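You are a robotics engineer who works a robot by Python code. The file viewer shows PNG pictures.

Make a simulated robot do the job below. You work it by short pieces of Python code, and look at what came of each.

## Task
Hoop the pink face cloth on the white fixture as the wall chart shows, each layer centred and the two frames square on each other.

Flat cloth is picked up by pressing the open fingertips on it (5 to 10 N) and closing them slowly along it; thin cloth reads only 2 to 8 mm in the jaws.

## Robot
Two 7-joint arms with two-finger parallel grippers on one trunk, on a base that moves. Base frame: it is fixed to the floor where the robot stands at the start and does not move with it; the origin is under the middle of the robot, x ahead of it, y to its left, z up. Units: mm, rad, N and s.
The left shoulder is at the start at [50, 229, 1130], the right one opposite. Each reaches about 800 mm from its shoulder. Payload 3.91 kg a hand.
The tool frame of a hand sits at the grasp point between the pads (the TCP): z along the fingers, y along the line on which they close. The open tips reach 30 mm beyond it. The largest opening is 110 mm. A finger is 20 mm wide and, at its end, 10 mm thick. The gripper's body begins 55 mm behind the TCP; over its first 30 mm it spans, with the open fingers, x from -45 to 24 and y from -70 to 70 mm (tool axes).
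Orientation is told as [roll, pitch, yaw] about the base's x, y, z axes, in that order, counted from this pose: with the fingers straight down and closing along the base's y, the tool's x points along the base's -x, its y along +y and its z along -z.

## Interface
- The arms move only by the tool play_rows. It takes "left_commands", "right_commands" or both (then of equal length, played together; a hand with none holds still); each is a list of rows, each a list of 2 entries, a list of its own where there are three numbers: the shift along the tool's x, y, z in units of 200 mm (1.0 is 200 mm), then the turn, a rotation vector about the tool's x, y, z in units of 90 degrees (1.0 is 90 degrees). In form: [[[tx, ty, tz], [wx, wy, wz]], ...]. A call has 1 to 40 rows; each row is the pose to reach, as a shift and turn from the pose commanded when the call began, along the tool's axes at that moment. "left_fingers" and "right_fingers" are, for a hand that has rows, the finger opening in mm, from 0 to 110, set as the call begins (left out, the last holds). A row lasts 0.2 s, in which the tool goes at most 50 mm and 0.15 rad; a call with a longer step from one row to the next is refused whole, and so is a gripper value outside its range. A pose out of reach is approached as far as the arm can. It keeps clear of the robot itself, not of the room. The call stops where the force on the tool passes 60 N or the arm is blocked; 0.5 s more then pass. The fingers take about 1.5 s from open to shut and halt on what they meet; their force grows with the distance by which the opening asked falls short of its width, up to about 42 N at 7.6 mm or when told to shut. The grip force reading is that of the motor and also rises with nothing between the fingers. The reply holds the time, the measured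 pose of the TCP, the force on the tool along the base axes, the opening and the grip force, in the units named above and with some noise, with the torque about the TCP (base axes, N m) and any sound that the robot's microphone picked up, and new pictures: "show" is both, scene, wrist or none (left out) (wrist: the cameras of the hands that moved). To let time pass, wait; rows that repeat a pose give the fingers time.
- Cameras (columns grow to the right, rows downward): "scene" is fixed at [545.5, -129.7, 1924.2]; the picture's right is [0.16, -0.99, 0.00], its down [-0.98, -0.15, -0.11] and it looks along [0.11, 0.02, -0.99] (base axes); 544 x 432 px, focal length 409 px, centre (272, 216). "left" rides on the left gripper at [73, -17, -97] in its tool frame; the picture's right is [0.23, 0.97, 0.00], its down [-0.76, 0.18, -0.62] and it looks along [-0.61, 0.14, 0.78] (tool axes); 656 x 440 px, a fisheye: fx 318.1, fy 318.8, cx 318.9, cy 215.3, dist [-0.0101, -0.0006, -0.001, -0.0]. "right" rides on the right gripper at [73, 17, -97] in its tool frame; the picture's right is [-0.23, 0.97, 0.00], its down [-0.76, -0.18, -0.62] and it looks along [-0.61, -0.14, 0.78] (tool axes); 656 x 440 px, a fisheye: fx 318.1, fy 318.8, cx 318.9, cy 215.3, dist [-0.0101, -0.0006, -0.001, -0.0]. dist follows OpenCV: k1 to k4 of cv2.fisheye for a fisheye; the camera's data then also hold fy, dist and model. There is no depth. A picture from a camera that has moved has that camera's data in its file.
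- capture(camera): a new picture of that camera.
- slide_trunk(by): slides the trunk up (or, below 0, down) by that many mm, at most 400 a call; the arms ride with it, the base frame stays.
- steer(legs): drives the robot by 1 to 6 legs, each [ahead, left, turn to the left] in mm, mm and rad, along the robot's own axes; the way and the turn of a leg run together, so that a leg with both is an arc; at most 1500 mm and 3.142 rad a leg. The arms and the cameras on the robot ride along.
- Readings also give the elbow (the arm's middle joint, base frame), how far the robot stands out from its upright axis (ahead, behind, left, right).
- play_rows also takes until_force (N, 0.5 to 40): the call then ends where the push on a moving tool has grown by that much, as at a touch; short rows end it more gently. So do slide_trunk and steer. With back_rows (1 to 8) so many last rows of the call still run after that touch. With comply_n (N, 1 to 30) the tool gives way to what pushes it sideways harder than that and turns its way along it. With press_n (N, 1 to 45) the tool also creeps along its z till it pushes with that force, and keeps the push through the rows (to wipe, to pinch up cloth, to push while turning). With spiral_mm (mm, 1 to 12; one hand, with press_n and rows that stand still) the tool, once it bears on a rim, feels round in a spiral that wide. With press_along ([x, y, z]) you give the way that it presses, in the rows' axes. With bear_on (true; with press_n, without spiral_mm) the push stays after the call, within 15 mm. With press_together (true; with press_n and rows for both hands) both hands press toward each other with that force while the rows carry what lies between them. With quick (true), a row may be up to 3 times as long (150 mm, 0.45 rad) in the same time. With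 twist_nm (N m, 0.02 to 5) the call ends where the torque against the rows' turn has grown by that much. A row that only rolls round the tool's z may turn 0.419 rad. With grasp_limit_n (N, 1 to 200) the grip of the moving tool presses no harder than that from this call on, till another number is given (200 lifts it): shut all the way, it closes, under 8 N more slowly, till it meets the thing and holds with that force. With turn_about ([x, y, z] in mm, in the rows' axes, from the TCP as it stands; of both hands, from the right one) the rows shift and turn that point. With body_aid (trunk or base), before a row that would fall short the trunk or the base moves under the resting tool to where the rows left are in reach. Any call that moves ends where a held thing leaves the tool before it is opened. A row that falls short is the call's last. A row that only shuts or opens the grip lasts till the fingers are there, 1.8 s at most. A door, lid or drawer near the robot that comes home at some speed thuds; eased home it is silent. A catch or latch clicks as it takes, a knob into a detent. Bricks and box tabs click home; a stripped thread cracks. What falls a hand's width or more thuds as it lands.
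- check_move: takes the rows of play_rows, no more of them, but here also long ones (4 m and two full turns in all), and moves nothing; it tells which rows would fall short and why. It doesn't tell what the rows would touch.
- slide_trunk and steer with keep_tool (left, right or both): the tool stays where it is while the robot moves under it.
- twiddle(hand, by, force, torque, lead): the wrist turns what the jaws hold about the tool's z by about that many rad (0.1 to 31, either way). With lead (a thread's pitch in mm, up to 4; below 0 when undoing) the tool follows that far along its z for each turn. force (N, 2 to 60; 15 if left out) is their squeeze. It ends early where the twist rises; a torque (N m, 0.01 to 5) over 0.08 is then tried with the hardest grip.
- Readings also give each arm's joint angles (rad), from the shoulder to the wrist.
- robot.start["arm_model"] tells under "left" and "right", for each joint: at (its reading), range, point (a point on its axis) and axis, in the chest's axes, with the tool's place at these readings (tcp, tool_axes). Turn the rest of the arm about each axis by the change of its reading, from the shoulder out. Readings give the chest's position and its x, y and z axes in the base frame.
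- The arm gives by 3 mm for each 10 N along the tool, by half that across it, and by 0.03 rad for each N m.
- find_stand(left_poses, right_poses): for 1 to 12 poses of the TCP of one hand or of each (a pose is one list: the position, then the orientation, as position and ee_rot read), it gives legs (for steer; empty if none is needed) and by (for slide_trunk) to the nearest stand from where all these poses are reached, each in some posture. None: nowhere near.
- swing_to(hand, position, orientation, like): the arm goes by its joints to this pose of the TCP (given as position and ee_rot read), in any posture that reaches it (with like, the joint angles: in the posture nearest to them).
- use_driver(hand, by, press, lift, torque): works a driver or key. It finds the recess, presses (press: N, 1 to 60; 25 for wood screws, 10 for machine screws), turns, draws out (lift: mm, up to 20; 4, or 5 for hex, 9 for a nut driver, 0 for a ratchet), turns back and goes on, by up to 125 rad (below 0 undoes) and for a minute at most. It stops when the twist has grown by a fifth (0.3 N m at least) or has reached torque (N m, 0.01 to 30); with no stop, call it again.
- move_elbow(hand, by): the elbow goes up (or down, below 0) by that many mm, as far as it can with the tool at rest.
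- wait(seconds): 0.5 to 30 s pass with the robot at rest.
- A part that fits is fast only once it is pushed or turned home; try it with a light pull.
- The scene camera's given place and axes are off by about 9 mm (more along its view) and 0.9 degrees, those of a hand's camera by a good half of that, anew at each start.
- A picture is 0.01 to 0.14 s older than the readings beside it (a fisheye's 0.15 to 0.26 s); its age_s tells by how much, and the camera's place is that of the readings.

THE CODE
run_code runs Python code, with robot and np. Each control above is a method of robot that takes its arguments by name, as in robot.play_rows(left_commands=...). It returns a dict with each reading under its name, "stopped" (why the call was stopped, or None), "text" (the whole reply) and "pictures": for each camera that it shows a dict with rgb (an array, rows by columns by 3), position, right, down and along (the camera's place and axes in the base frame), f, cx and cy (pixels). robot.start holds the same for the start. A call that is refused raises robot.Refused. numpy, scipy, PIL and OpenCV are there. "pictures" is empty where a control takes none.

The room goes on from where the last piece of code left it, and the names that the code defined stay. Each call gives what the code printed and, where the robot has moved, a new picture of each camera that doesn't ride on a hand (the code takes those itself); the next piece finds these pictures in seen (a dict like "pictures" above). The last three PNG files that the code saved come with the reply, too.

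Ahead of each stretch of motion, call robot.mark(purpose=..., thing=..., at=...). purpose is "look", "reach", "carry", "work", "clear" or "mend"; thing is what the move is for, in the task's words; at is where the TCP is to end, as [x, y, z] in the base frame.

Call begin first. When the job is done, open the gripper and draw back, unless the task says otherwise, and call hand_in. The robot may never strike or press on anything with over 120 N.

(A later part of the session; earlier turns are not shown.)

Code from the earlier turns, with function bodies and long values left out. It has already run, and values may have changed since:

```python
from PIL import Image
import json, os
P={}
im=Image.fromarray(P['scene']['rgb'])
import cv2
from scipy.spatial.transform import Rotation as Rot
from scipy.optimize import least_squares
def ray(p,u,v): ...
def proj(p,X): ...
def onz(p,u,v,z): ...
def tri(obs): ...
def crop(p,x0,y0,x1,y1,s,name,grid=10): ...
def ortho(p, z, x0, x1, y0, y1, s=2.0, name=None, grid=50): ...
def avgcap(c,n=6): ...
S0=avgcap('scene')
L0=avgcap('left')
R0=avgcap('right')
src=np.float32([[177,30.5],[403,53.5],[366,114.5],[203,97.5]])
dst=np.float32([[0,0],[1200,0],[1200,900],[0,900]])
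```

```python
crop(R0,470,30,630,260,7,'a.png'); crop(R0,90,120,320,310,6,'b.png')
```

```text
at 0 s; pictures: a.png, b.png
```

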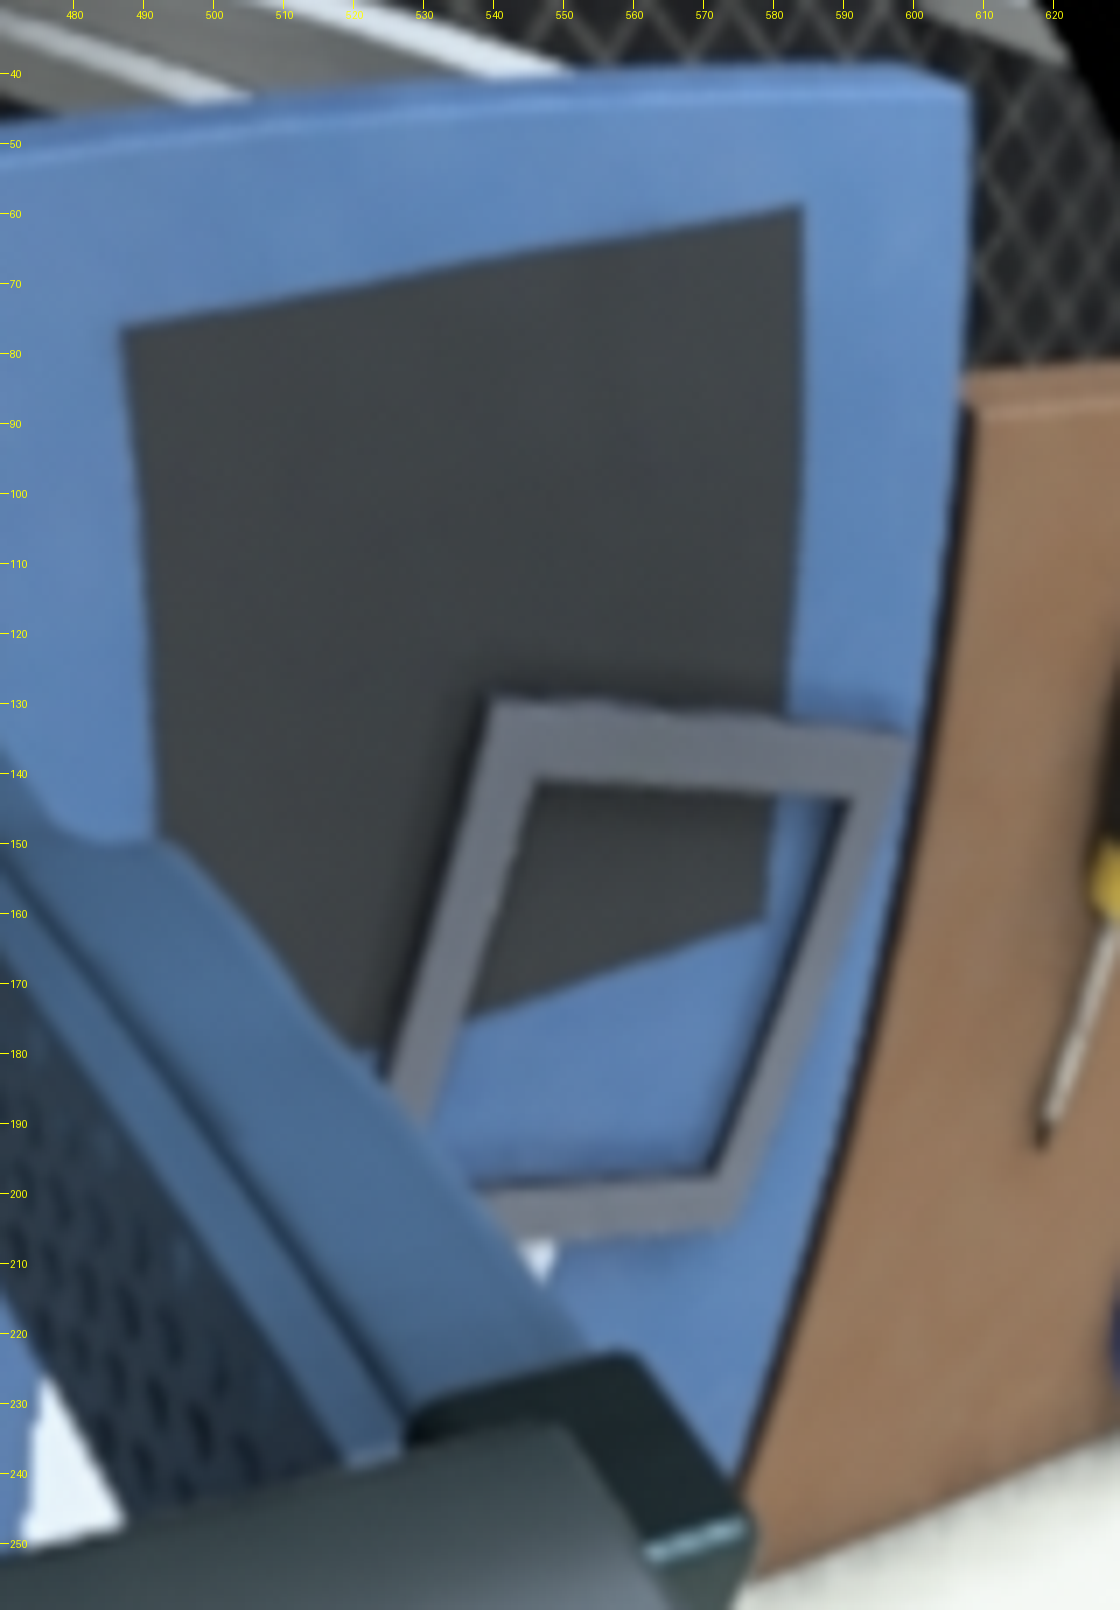

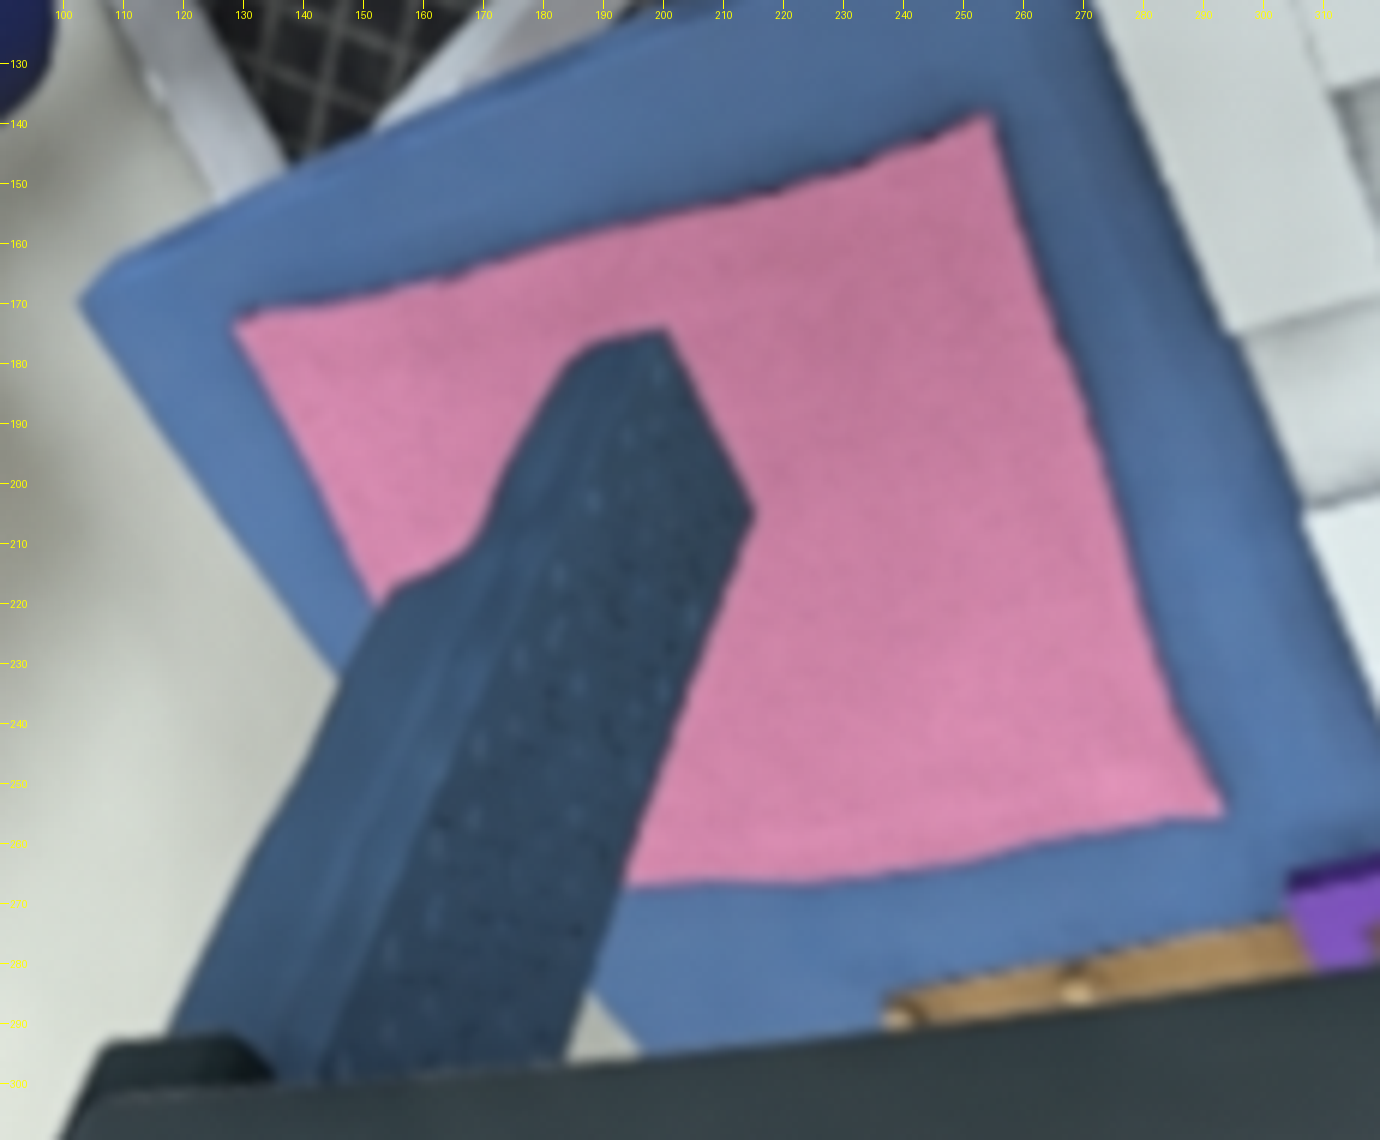

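```python
def cv(x0,y0,s): return lambda X,Y:(x0+X/s-.5,y0+Y/s-.5)
sa=cv(80,100,7); sb=cv(200,110,6); la=cv(210,40,6); lb=cv(0,40,6); rc=cv(250,50,6); ra=cv(470,30,7); rb=cv(90,120,6)
OBS={
'bNL':{'S':sa(248,1362),'L':la(1011,294),'R':ra(803,204)},
'bNR':{'S':sa(797,1387),'L':la(150,226),'R':ra(119,328)},
'bFR':{'S':sa(833,843),'L':la(173,922)},
'bFL':{'S':sa(301,819),'L':la(879,982),'R':ra(765,921)},
'gFL':{'S':sa(314,538),'L':la(829,1265),'R':ra(733,1224)},
'gFR':{'S':sa(719,672),'L':la(335,1122)},
'gNR':{'S':sa(572,1086),'L':la(511,655),'R':ra(492,698)},
'gNL':{'S':sa(155,943),'L':la(1079,858),'R':ra(912,742)},
'giFL':{'S':sa(340,600),'L':la(802,1203),'R':ra(716,1177)},
'giFR':{'S':sa(652,702),'L':la(414,1088)},
'giNR':{'S':sa(538,1018),'L':la(552,745),'R':ra(536,779)},
'giNL':{'S':sa(219,914),'L':la(985,895),'R':ra(853,798)},
'fNR':{'S':sa(945,687),'L':la(66,1082)},
'tNL':{'S':sa(62,1418),'L':la(1298,252),'R':ra(970,95)},
'tNR':{'S':sb(1415,1375),'R':rb(77,302)},
'tFR':{'S':sb(1481,157),'L':lb(235,1293)},
'xFL':{'S':sb(148,608),'L':lb(1205,1010),'R':rc(1284,989)},
'xFR':{'S':sb(723,670),'L':lb(529,922),'R':rc(445,1189)},
'xNR':{'S':sb(672,1258),'L':lb(376,180),'R':rc(125,402)},
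'xNL':{'S':sb(78,1194),'L':lb(1172,146),'R':rc(1230,128)},
'xiFL':{'S':sb(234,716),'R':rc(1139,908)},
'xiFR':{'S':sb(617,758),'L':lb(596,824),'R':rc(552,1049)},
'xiNR':{'S':sb(578,1145),'L':lb(498,313),'R':rc(370,513)},
'xiNL':{'S':sb(187,1103),'L':lb(1015,309),'R':rc(1083,336)},
'pFL':{'S':sb(859,665),'L':lb(424,914),'R':rb(1226,815)},
'pFR':{'S':sb(1381,770),'L':lb(45,815)},
'pNR':{'S':sb(1296,1307),'R':rb(232,323)},
'pNL':{'S':sb(761,1198),'L':lb(326,265),'R':rb(990,113)},
'uNR':{'S':sb(851,584),'L':lb(460,1012),'R':rc(328,1317)},
'uNL':{'S':sb(481,543),'R':rc(838,1200)},
'mNL':{'S':sb(580,530),'R':rc(707,1257)},
'mNR':{'S':sb(756,549),'L':lb(549,1046),'R':rc(464,1312)},
'mRN':{'S':sb(840,480),'L':lb(503,1111)},
}
CAM0={'S':S0,'L':L0,'R':R0}
def corr(p,c):
    # c: shift (3) and rotation vector (3) in the camera's own axes
    A=np.array([p['right'],p['down'],p['along']]).T
    U,_,Vt=np.linalg.svd(A); A=U@Vt
    q=dict(p); q['position']=np.array(p['position'])+A@c[:3]
    B=A@Rot.from_rotvec(c[3:]).as_matrix()
    q['right'],q['down'],q['along']=B.T
    return q
names=list(OBS)
X0=np.array([tri([(CAM0[c],*uv) for c,uv in OBS[n].items()])[0] for n in names])
grp={'b':['bNL','bNR','bFR','bFL','fNR','tNL','tNR','tFR'],'x':[n for n in names if n[0]=='x'],'g':[n for n in names if n[0]=='g'],'u':[n for n in names if n[0] in 'um'],'p':[n for n in names if n[0]=='p']}
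def res(v):
    cs={c:corr(CAM0[c],v[6*i:6*i+6]) for i,c in enumerate('SLR')}
    X=v[18:].reshape(-1,3); r=[]
    for n,x in zip(names,X):
        for c,uv in OBS[n].items(): r+=list((proj(cs[c],x)-uv)/0.4)
    for g,ns in grp.items():
        z=np.array([X[names.index(n),2] for n in ns]); r+=list((z-z.mean())/(0.7 if g!='p' else 1.5))
    r+=list(v[0:3]/6)+list(v[3:6]/0.01)
    for i in (1,2): r+=list(v[6*i:6*i+3]/3)+list(v[6*i+3:6*i+6]/0.006)
    return np.array(r)
sol=least_squares(res,np.r_[np.zeros(18),X0.ravel()],loss='soft_l1')
np.set_printoptions(suppress=True,precision=3,linewidth=150)
print(sol.x[:18].reshape(3,6), sol.cost)
CC={c:sol.x[6*i:6*i+6] for i,c in enumerate('SLR')}
PT={n:x for n,x in zip(names,sol.x[18:].reshape(-1,3))}
for n,x0 in zip(names,X0): print(n,PT[n].round(1),x0.round(1),[ (c,(proj(corr(CAM0[c],CC[c]),PT[n])-uv).round(1)) for c,uv in OBS[n].items()])
```

```text
[[ 7.609 -3.532  1.982  0.009  0.006 -0.016]
 [ 0.465 -0.416 -7.18   0.001 -0.008  0.004]
 [ 1.418 -0.286  2.099 -0.004  0.009  0.002]] 25.10173454988562
bNL [408.  251.6 819.2] [405.4 259.2 815.5] [('S', array([ 0.1, -0.1])), ('L', array([-0., -0.])), ('R', array([ 0.1, -0. ]))]
bNR [434.1  45.9 819.6] [429.3  51.3 824.1] [('S', array([-0.1, -0.1])), ('L', array([ 0.2, -0.1])), ('R', array([-0.4,  0.1]))]
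bFR [638.8  71.5 819.2] [625.1  80.7 839. ] [('S', array([0.1, 0.4])), ('L', array([0.1, 0.2]))]
bFL [613.8 277.1 819.2] [611.  282.4 816.7] [('S', array([-0.2, -0.1])), ('L', array([-0.2, -0.1])), ('R', array([ 0.1, -0. ]))]
gFL [721.9 292.9 825.7] [719.1 297.8 822.8] [('S', array([-0.1, -0. ])), ('L', array([ 0.1, -0.4])), ('R', array([-0. ,  0.4]))]
gFR [697.6 127.6 825.8] [682.9 134.5 843.3] [('S', array([-0.1, -0.2])), ('L', array([-0.1, -0.2]))]
gNR [530.2 152.8 825.4] [526.2 157.3 825.7] [('S', array([-0.8,  0.1])), ('L', array([-0.3,  0.1])), ('R', array([ 0., -0.]))]
gNL [556.5 318.6 825.6] [555.  325.8 821. ] [('S', array([0. , 0.1])), ('L', array([-0.1,  0.7])), ('R', array([ 0. , -0.4]))]
giFL [699.2 277.3 825.6] [696.5 282.4 822.7] [('S', array([0.1, 0.2])), ('L', array([0. , 0.3])), ('R', array([-0.1, -0.1]))]
giFR [679.9 150.1 825.4] [667.2 156.8 841.1] [('S', array([0. , 0.5])), ('L', array([-0. ,  0.3]))]
giNR [553.7 169.  826. ] [549.1 173.5 827.9] [('S', array([-0.1,  0. ])), ('L', array([0.2, 0.1])), ('R', array([-0.7, -0. ]))]
giNL [572.8 296.4 825.9] [570.  302.1 824. ] [('S', array([ 0.3, -0.3])), ('L', array([ 0.2, -0.2])), ('R', array([-0.1,  0. ]))]
fNR [707.3  40.7 819.3] [692.1  50.6 836.3] [('S', array([0., 0.])), ('L', array([0., 0.]))]
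tNL [376.2 317.  819.2] [373.8 327.1 811.8] [('S', array([-0.2, -0.3])), ('L', array([-0.1, -0.2])), ('R', array([0.1, 0. ]))]
tNR [ 438.1 -601.8  819.4] [ 419.9 -567.6  862. ] [('S', array([0.1, 0. ])), ('R', array([ 0.1, -0.1]))]
tFR [ 991.1 -564.   819.1] [ 973.1 -544.3  823.6] [('S', array([-0. ,  0.1])), ('L', array([-0.1,  0.2]))]
xFL [673.7   5.8 835.3] [666.5  10.5 837.9] [('S', array([0.1, 0.3])), ('L', array([0.1, 0.2])), ('R', array([-0.1,  0. ]))]
xFR [ 691.2 -252.1  835.3] [ 679.6 -243.4  842.2] [('S', array([ 0.1, -0.1])), ('L', array([-0.1, -0. ])), ('R', array([ 0.1, -0.1]))]
xNR [ 434.5 -269.9  835.2] [ 427.1 -258.6  847.2] [('S', array([-0.1, -0.3])), ('L', array([-0.2, -0.2])), ('R', array([0., 0.]))]
xNL [416.8 -11.7 835.3] [412.1  -5.5 840.1] [('S', array([0.1, 0. ])), ('L', array([ 0.1, -0.1])), ('R', array([0. , 0.1]))]
xiFL [633.2 -41.  835.2] [621.5 -38.4 841.1] [('S', array([0.2, 0.1])), ('R', array([0.1, 0. ]))]
xiFR [ 644.6 -211.3  835.3] [ 634.  -203.2  842.4] [('S', array([-0. , -0.2])), ('L', array([-0.1, -0.1])), ('R', array([ 0., -0.]))]
xiNR [ 474.7 -222.6  835.5] [ 466.8 -212.8  845.9] [('S', array([ 0.2, -0.1])), ('L', array([0.1, 0.2])), ('R', array([ 0. , -0.2]))]
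xiNL [463.  -51.4 835.2] [457.3 -45.  840.6] [('S', array([0.2, 0.1])), ('L', array([-0.,  0.])), ('R', array([ 0.1, -0. ]))]
pFL [ 705.1 -312.6  827.5] [ 692.2 -302.4  835.8] [('S', array([ 0. , -0.1])), ('L', array([0.1, 0.2])), ('R', array([-0.1, -0.3]))]
pFR [ 698.4 -551.   826. ] [ 684.4 -527.5  835.2] [('S', array([-0.,  0.])), ('L', array([-0.1,  0. ]))]
pNR [ 459.  -543.3  826.4] [ 439.9 -513.3  867.7] [('S', array([-0.1, -0.2])), ('R', array([-0.1, -0.1]))]
pNL [ 464.5 -304.8  825.3] [ 456.4 -293.3  837. ] [('S', array([-0.4,  0.1])), ('L', array([-0.1, -0. ])), ('R', array([-0.1,  0.1]))]
uNR [ 740.6 -301.5  834.4] [ 727.5 -292.1  841.3] [('S', array([-0.3, -0.5])), ('L', array([-0.3, -0.4])), ('R', array([0. , 0.1]))]
uNL [ 727.9 -135.9  834. ] [ 712.7 -133.3  842. ] [('S', array([0. , 0.5])), ('R', array([0.1, 0.4]))]
mNL [ 742.1 -178.8  834.2] [ 724.2 -175.7  845.4] [('S', array([0.1, 0.2])), ('R', array([0.1, 0.2]))]
mNR [ 747.8 -258.3  834.5] [ 735.4 -249.9  840.8] [('S', array([ 0.2, -0. ])), ('L', array([ 0.1, -0.1])), ('R', array([ 0., -0.]))]
mRN [ 785.8 -291.1  834.8] [ 768.7 -272.6  847.6] [('S', array([ 0.3, -0.1])), ('L', array([ 0.6, -0.4]))]
at 0 s; pictures: none, as the robot has not moved
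```

```python
S0c=corr(S0,CC['S']); L0c=corr(L0,CC['L']); R0c=corr(R0,CC['R'])
ortho(S0c,821,350,1050,-650,380,1.5,'a.png')
a=ortho(S0c,0,-300,800,-900,700,0.9,'b.png',100)
ortho(L0c,30,-100,800,-900,700,0.9,'c.png',100)
print('left foot tip',tri([(L0c,349,37),(R0c,438,16)]))
print('right foot tip',tri([(L0c,146,26),(R0c,232,70)]))
for uv in [(170,352),(196,365),(190,400),(385,353),(450,322),(470,343),(442,390)]:
    print(uv,[onz(S0c,*uv,z).round(0) for z in (0,150,300,900)])
print('dress form', tri([(S0c,385,353),(R0c,175,35)]), tri([(S0c,449,323),(R0c,138,97)]))
```

```text
left foot tip (array([424.765, 283.259, -24.033]), [array([-0.3,  0.8]), array([-0.1, -0.9])])
right foot tip (array([ 481.618, -560.659,  -10.573]), [array([ 0., -0.]), array([0., 0.])])
(170, 352) [array([ 91., 238.,   0.]), array([127., 209., 150.]), array([163., 180., 300.]), array([306.,  63., 900.])]
(196, 365) [array([ 55., 111.,   0.]), array([ 94.,  92., 150.]), array([132.,  72., 300.]), array([287.,  -5., 900.])]
(190, 400) [array([-98., 108.,   0.]), array([-47.,  89., 150.]), array([  3.,  70., 300.]), array([206.,  -6., 900.])]
(385, 353) [array([ 253., -727.,    0.]), array([ 276., -681.,  150.]), array([ 299., -635.,  300.]), array([ 392., -451.,  900.])]
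(450, 322) [array([  440., -1004.,     0.]), array([ 449., -937.,  150.]), array([ 458., -869.,  300.]), array([ 492., -598.,  900.])]
(470, 343) [array([  363., -1106.,     0.]), array([  377., -1030.,   150.]), array([ 392., -955.,  300.]), array([ 450., -652.,  900.])]
(442, 390) [array([  136., -1004.,     0.]), array([ 168., -937.,  150.]), array([ 201., -869.,  300.]), array([ 330., -598.,  900.])]
dress form (array([ 259.44 , -712.869,   50.09 ]), [array([0.1, 0.2]), array([0.2, 0.1])]) (array([ 437.369, -978.818,   49.351]), [array([0.1, 0.2]), array([0.2, 0.1])])
at 0 s; pictures: a.png, b.png, c.png
```

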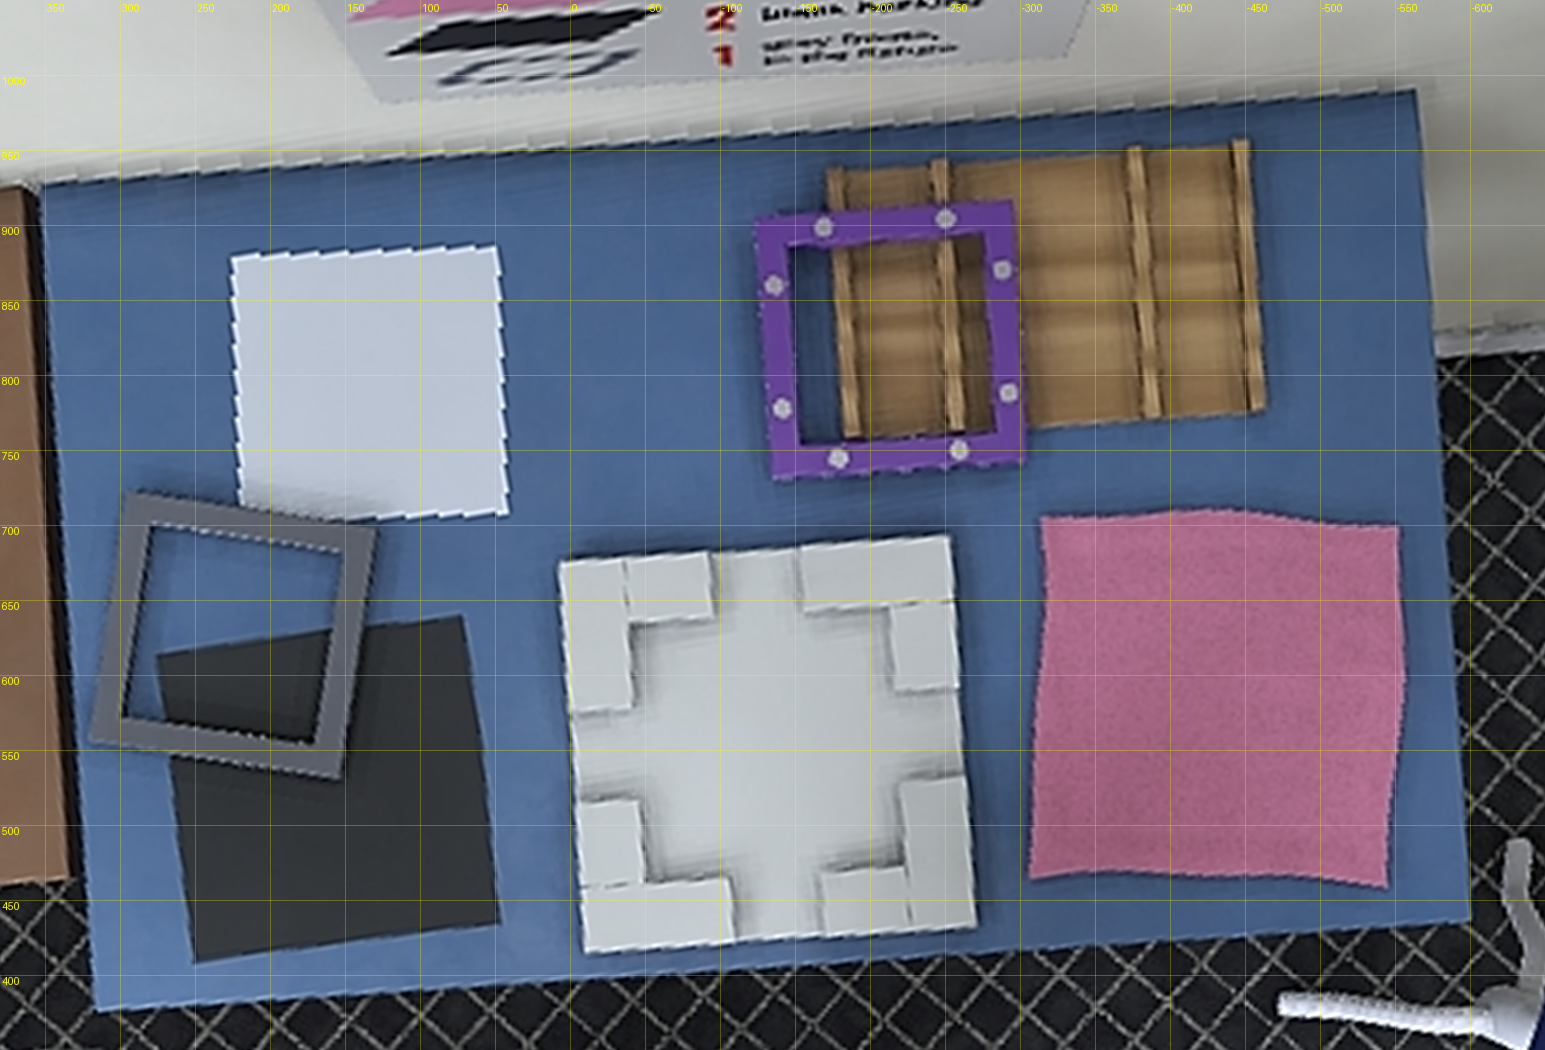

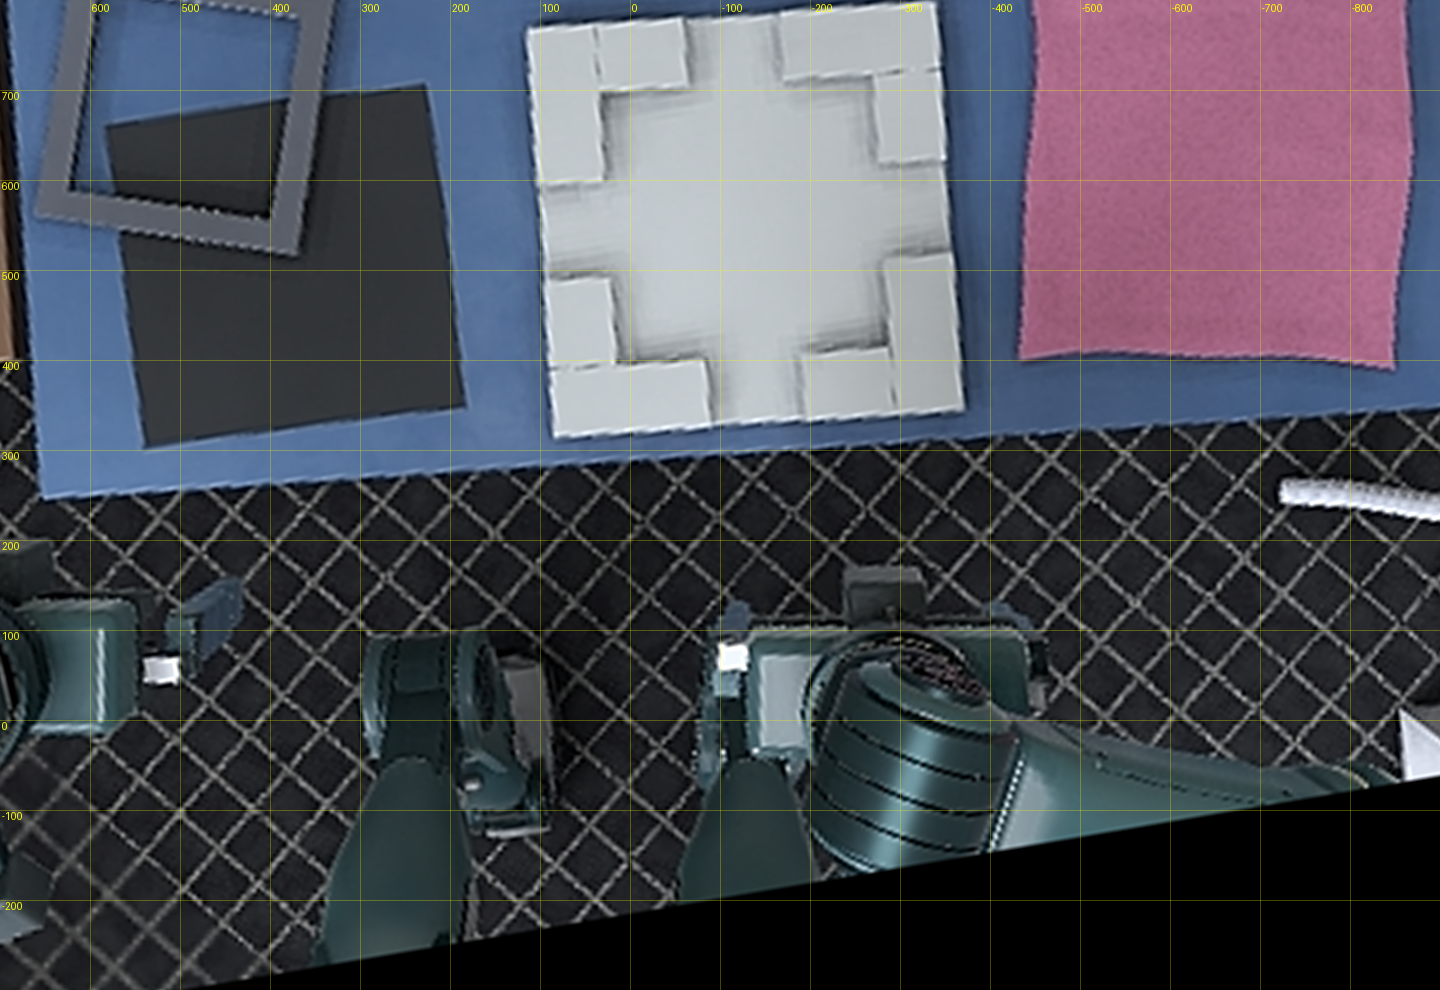

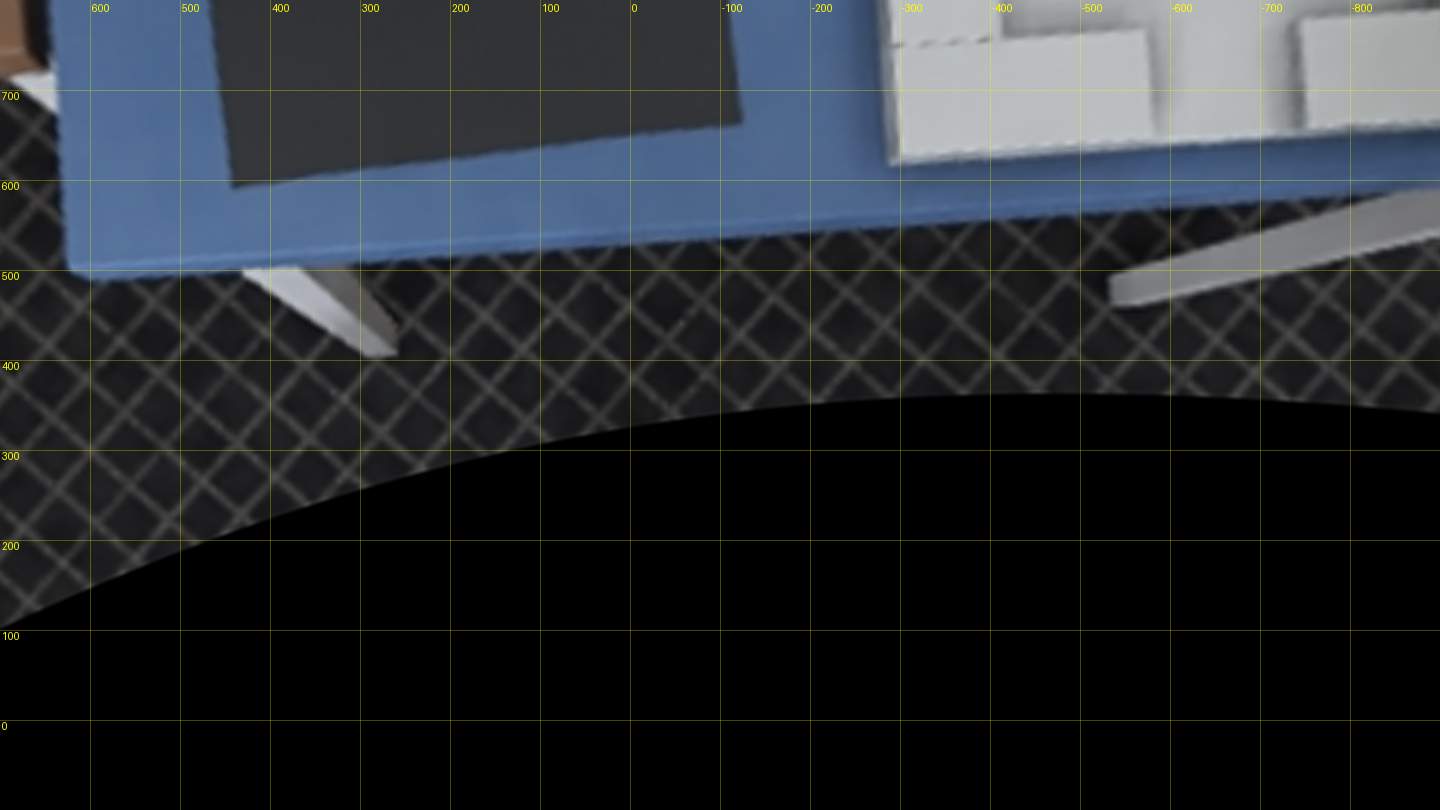

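```python
TH=np.radians(3.9)
def U(a): return np.array([np.cos(a),np.sin(a),0.])
def V(a): return np.array([-np.sin(a),np.cos(a),0.])
def pose(p,z,yaw): return [float(p[0]),float(p[1]),float(z),0.,0.,float(yaw)]
def near2(c,a,size,back=30,side=25):
    c=np.array([c[0],c[1],0.]); m=c-U(a)*(size/2-back); return m+V(a)*(size/2-side), m-V(a)*(size/2-side)
FX=np.mean([PT[n] for n in ['xiFL','xiFR','xiNR','xiNL']],0); print(FX)
cb=np.mean([PT[n] for n in ['bFL','bFR','bNR','bNL']],0); cp=np.mean([PT[n] for n in ['pFL','pFR','pNR','pNL']],0)
cf=np.array([794,134,0])
def tryst(name,Ls,Rs):
    try:
        kw={}
        if Ls: kw['left_poses']=Ls
        if Rs: kw['right_poses']=Rs
        r=robot.find_stand(**kw); print(name,r['text'])
    except Exception as e: print(name,'ERR',e)
h=np.pi/2
sets={}
for nm,c,a,s in [('back',cb,np.radians(7.1),207),('pink',cp,np.radians(0),240),('film',cf,np.radians(2.5),178)]:
    l,r_=near2(c,a,s); l2,r2=near2(FX,TH,s)
    Ls=[pose(l,850,a-h),pose(l+U(a)*100,850+s,a-h),pose(l2+U(TH)*120,865+s,TH-h),pose(l2,865,TH-h)]
    Rs=[pose(r_,850,a+h),pose(r_+U(a)*100,850+s,a+h),pose(r2+U(TH)*120,865+s,TH+h),pose(r2,865,TH+h)]
    sets[nm]=(Ls,Rs); tryst(nm,Ls,Rs)
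tryst('all',sum([sets[k][0] for k in sets],[]),sum([sets[k][1] for k in sets],[]))
tryst('grey',[pose((637.6,296.3),850,-0.15),pose((548.9,-57.8),860,TH)],None)
tryst('purple',None,[pose((745,-218),855,TH+h),pose((480,-137),870,TH+h)])
tryst('purple side',None,[pose((822,-288),855,TH),pose((559,-205),870,TH)])
```

```text
[ 553.867 -131.59   835.306]
back legs: [[225.0, 0.0, 0.0]]
by: 100.0
pink legs: [[225.0, -150.0, 0.0], [0.0, 0.0, -0.262]]
by: 100.0
film legs: None
by: None
all legs: None
by: None
grey legs: [[150.0, 0.0, 0.0]]
by: 0.0
purple legs: [[225.0, 0.0, 0.0]]
by: 0.0
purple side legs: [[225.0, -75.0, 0.0], [0.0, 0.0, 0.262]]
by: 0.0
at 0 s; pictures: scene
```

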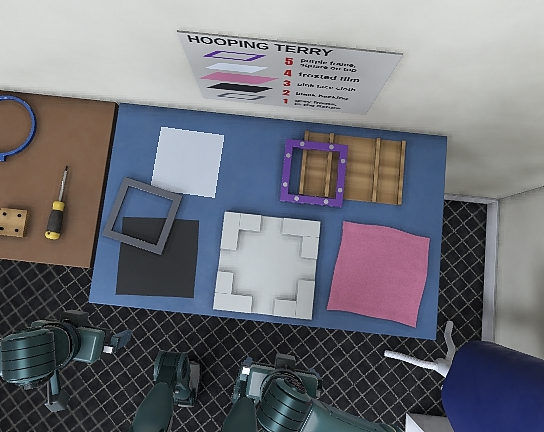

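```python
AM=robot.start['arm_model']
D0=np.diag([-1.,1.,-1.])
def Rtool(rpy): return Rot.from_euler('xyz',rpy).as_matrix()@D0
def rpy_of(R): return Rot.from_matrix(R@D0).as_euler('xyz')
def rodr(a,t):
    K=np.array([[0,-a[2],a[1]],[a[2],0,-a[0]],[-a[1],a[0],0]]); return np.eye(3)+np.sin(t)*K+(1-np.cos(t))*K@K
MOD={}
for hd in ('left','right'):
    m=AM[hd]; MOD[hd]=dict(at=np.array(m['at']),rg=np.array(m['range']),pt=np.array(m['point']),ax=np.array([np.array(a)/np.linalg.norm(a) for a in m['axis']]),tcp=np.array(m['tcp']),R=np.array(m['tool_axes']).T)
def fk(hd,q):
    m=MOD[hd]; R=np.eye(3); t=np.zeros(3); pts=[]; axs=[]
    for i in range(7):
        pts.append(R@m['pt'][i]+t); axs.append(R@m['ax'][i])
        Ri=rodr(m['ax'][i],q[i]-m['at'][i]); t=t+R@(m['pt'][i]-Ri@m['pt'][i]); R=R@Ri
    return R@m['tcp']+t,R@m['R'],np.array(pts),np.array(axs)
def ik(hd,p,R,q0=None,margin=0.03,it=120):
    m=MOD[hd]; q=(m['at'] if q0 is None else q0).copy(); lo=m['rg'][:,0]+margin; hi=m['rg'][:,1]-margin
    q=np.clip(q,lo,hi)
    for k in range(it):
        pc,Rc,pts,axs=fk(hd,q)
        e=np.r_[(p-pc)/300,Rot.from_matrix(R@Rc.T).as_rotvec()]
        if np.linalg.norm(e)<3e-4: break
        J=np.vstack([np.cross(axs,pc-pts).T/300,axs.T]); w=np.ones(7)
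        for _ in range(3):
            Jw=J*w; dq=w*(Jw.T@np.linalg.solve(Jw@Jw.T+2e-3*np.eye(6),e))
            bad=((q+dq<lo)&(q<=lo+1e-6))|((q+dq>hi)&(q>=hi-1e-6))
            if not bad.any(): break
            w[bad]=0
        s=np.abs(dq).max(); q=np.clip(q+dq*min(1,0.3/max(s,1e-9)),lo,hi)
    return q,np.linalg.norm(e[:3])*300,np.linalg.norm(e[3:]),pts
def tochest(p,R,base):
    x,y,a,z=base; A=rodr(np.array([0,0,1.]),a); return A.T@(np.array(p[:3])-[x,y,z]),A.T@R
def test(base,names=('back','pink','film')):
    for nm in names:
        for hd,ps in zip(('left','right'),sets[nm]):
            q=None; out=[]
            for ps_ in ps:
                p,R=tochest(ps_,Rtool(ps_[3:]),base); q,e,er,pts=ik(hd,p,R,q)
                out.append(f"{e:.0f}/{er:.2f} d{np.linalg.norm(pts[5]-pts[1]):.0f} el{pts[3].round(0)}")
            print(nm,hd,out)
for base in [(220,-60,0.068,1130),(220,-60,0.068,1200)]:
    print(base); test(base)
```

```text
(220, -60, 0.068, 1130)
back left ['51/0.11 d235 el[244. 466.  52.]', '98/0.41 d235 el[181. 461. 159.]', '22/0.07 d409 el[359. 258.  11.]', '0/0.00 d328 el[ 337.  271. -111.]']
back right ['0/0.00 d410 el[ 347. -165.  -63.]', '16/0.15 d467 el[ 355. -170.   -7.]', '63/0.17 d311 el[ 303. -408.   12.]', '7/0.01 d235 el[ 284. -387.  130.]']
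pink left ['73/0.16 d486 el[ 291.   98. -146.]', '75/0.27 d518 el[328.  99.  49.]', '16/0.05 d404 el[355. 273.  39.]', '0/0.00 d305 el[339. 283. -99.]']
pink right ['155/0.42 d235 el[ 142. -526.   -7.]', '203/0.64 d242 el[ 134. -479.  164.]', '64/0.16 d308 el[ 291. -422.   35.]', '24/0.04 d235 el[ 284. -397.  115.]']
film left ['76/0.38 d384 el[318. 357.  91.]', '124/0.62 d396 el[285. 338. 172.]', '29/0.09 d415 el[360. 244. -14.]', '0/0.00 d348 el[351. 259. -69.]']
film right ['107/0.56 d508 el[ 353. -226.   67.]', '149/0.84 d534 el[ 352. -281.   51.]', '64/0.18 d317 el[ 312. -395.   -8.]', '0/0.00 d242 el[ 289. -392.  113.]']
(220, -60, 0.068, 1200)
back left ['27/0.08 d243 el[222. 488.   2.]', '82/0.28 d235 el[217. 429. 170.]', '24/0.20 d400 el[350. 307.  24.]', '0/0.00 d350 el[ 306.  280. -168.]']
back right ['0/0.00 d431 el[ 336. -164. -102.]', '14/0.15 d450 el[ 348. -171.  -65.]', '63/0.18 d293 el[ 302. -407.  -35.]', '0/0.00 d257 el[ 282. -435.   -2.]']
pink left ['69/0.17 d499 el[ 271.   98. -175.]', '79/0.24 d513 el[312.  98. 103.]', '15/0.05 d384 el[357. 274. -22.]', '0/0.00 d329 el[ 309.  293. -159.]']
pink right ['125/0.37 d328 el[ 111. -532.  -28.]', '187/0.58 d235 el[ 163. -498.  107.]', '61/0.16 d285 el[ 293. -422.  -13.]', '0/0.00 d241 el[ 267. -452.   -1.]']
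film left ['66/0.35 d413 el[331. 354.  44.]', '111/0.57 d409 el[306. 339. 137.]', '33/0.25 d412 el[352. 295. -29.]', '0/0.00 d369 el[357. 241. -48.]']
film right ['89/0.51 d516 el[ 361. -220.   -1.]', '86/0.62 d516 el[ 351. -224.   78.]', '40/0.30 d303 el[ 282. -421.   76.]', '0/0.00 d272 el[ 296. -418.    3.]']
at 0 s; pictures: none, as the robot has not moved
```

```python
def ikbest(hd,p,R,q7):
    best=None
    for seed in ([1.0,0.5,-0.9,1.5,-1.0,1.4,q7],[1.5,0.8,-1.3,1.6,-1.2,1.6,q7],[0.9,0.2,-0.4,1.5,-0.5,1.3,q7]):
        q,e,er,pts=ik(hd,p,R,np.array(seed),it=60)
        if best is None or e+300*er<best[1]+300*best[2]: best=(q,e,er,pts)
        if e<1 and er<0.005: break
    return best
def mk(c,a,s,dy=0.0):
    l,r_=near2(c,a,s)
    return [pose(l,850,a-h-dy),pose(l+U(a)*50,865+s,a-h-dy)],[pose(r_,850,a+h+dy),pose(r_+U(a)*50,865+s,a+h+dy)]
def mkl(s,dy=0.0):
    l2,r2=near2(FX,TH,s)
    return [pose(l2+U(TH)*(s-30),865+s,TH-h-dy),pose(l2,865,TH-h-dy)],[pose(r2+U(TH)*(s-30),865+s,TH+h+dy),pose(r2,865,TH+h+dy)]
def ev(S,base,verbose=False):
    tot=0
    for hd,ps in zip(('left','right'),S):
        for ps_ in ps:
            p,R=tochest(ps_,Rtool(ps_[3:]),base); q,e,er,pts=ikbest(hd,p,R,2.0); tot=max(tot,e+300*er)
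            if verbose: print(hd,np.round(ps_[:3]),f'{e:.0f} {er:.2f}',q.round(2),pts[3].round(0))
    return tot
PH={'back':mk(cb,np.radians(7.1),207),'pink':mk(cp,0,240),'film':mk(cf,np.radians(2.5),178),'lay207':mkl(207),'lay240':mkl(240),'lay178':mkl(178)}
import time; t0=time.time()
for bx in (150,200):
  for by in (50,-20,-90,-160,-230):
    print(bx,by,{k:int(ev(S,(bx,by,0.068,1200))) for k,S in PH.items()})
print(time.time()-t0)
```

```text
150 50 {'back': 0, 'pink': 269, 'film': 16, 'lay207': 0, 'lay240': 0, 'lay178': 0}
150 -20 {'back': 0, 'pink': 182, 'film': 48, 'lay207': 0, 'lay240': 0, 'lay178': 0}
150 -90 {'back': 0, 'pink': 100, 'film': 130, 'lay207': 0, 'lay240': 0, 'lay178': 0}
150 -160 {'back': 20, 'pink': 2, 'film': 150, 'lay207': 0, 'lay240': 0, 'lay178': 0}
150 -230 {'back': 118, 'pink': 0, 'film': 215, 'lay207': 0, 'lay240': 0, 'lay178': 0}
200 50 {'back': 0, 'pink': 253, 'film': 0, 'lay207': 6, 'lay240': 19, 'lay178': 0}
200 -20 {'back': 0, 'pink': 167, 'film': 0, 'lay207': 13, 'lay240': 22, 'lay178': 4}
200 -90 {'back': 0, 'pink': 81, 'film': 50, 'lay207': 4, 'lay240': 9, 'lay178': 0}
200 -160 {'back': 37, 'pink': 3, 'film': 110, 'lay207': 0, 'lay240': 0, 'lay178': 0}
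200 -230 {'back': 114, 'pink': 0, 'film': 182, 'lay207': 1, 'lay240': 7, 'lay178': 0}
13.5676908493042
at 0 s; pictures: none, as the robot has not moved
```

```python
print({k:int(ev(S,(180,10,0.068,1200))) for k,S in PH.items()})
ST={'r':robot.start}
def upd(r):
    ST['r']=r; return r
def cur(hd):
    r=ST['r']; return np.array(r[hd+'_position'],float),Rtool(r[hd+'_ee_rot'])
def brief(r,hands=('left','right')):
    print('t',r.get('clock'),'stopped',r['stopped'])
    for hd in hands:
        print(' ',hd,r[hd+'_position'],r[hd+'_ee_rot'],'F',r[hd+'_force'],'T',r[hd+'_wrist_torque'],'open',r[hd+'_opening'],'gf',r[hd+'_grasp_force'],'q',np.round(r[hd+'_joint angles'],2),'el',r[hd+'_elbow'])
    for k in r:
        if 'sound' in k or 'heard' in k or 'mean' in k: print(' ',k,r[k])
robot.mark(purpose='reach',thing='grey frame',at=[565,195,1235])
r=upd(robot.slide_trunk(by=70)); 
r=upd(robot.steer(legs=[[178,5,0.070]])); print(r['text'])
c=robot.capture(camera='left'); print(c.keys())
S1=avgcap('scene'); L1=avgcap('left'); R1=avgcap('right')
Image.fromarray(L1['rgb']).resize((1312,880),Image.LANCZOS).save('l.png')
Image.fromarray(R1['rgb']).resize((1312,880),Image.LANCZOS).save('r.png')
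```

```text
{'back': 0, 'pink': 203, 'film': 2, 'lay207': 0, 'lay240': 12, 'lay178': 0}
clock: 3.2
left_position: [548.1, 199.9, 1235.7]
left_ee_rot: [-0.001, 0.0, 0.068]
left_force: [0.2, 0.0, -1.0]
left_wrist_torque: [0.03, 0.0, -0.01]
left_opening: 109.7
left_grasp_force: 0.1
left_joint angles: [1.911, 0.688, -1.248, 1.812, -1.152, 2.007, -1.88]
left_elbow: [431.4, 441.0, 1290.6]
right_position: [557.1, -156.5, 1216.9]
right_ee_rot: [-0.001, 0.0, 0.069]
right_force: [-0.2, 0.5, 0.3]
right_wrist_torque: [-0.07, 0.02, 0.0]
right_opening: 109.9
right_grasp_force: 0.1
right_joint angles: [1.861, 0.812, -1.216, 1.923, -1.154, 2.011, -1.899]
right_elbow: [469.3, -409.6, 1273.2]
trunk travel left (down, up): [-421.0, 82.0]
robot x, y, heading: [170.4, 14.1, 0.071]
stands out: [429.0, 295.0, 479.0, 509.0]
chest position: [176.7, 10.8, 1201.2]
chest axes: [[0.9975, 0.0701, -0.0004], [-0.0701, 0.9975, 0.0], [0.0004, 0.0001, 1.0]]
dict_keys(['stopped', 'text', 'taken', 'pictures'])
at 3 s; pictures: scene, l.png, r.png
```

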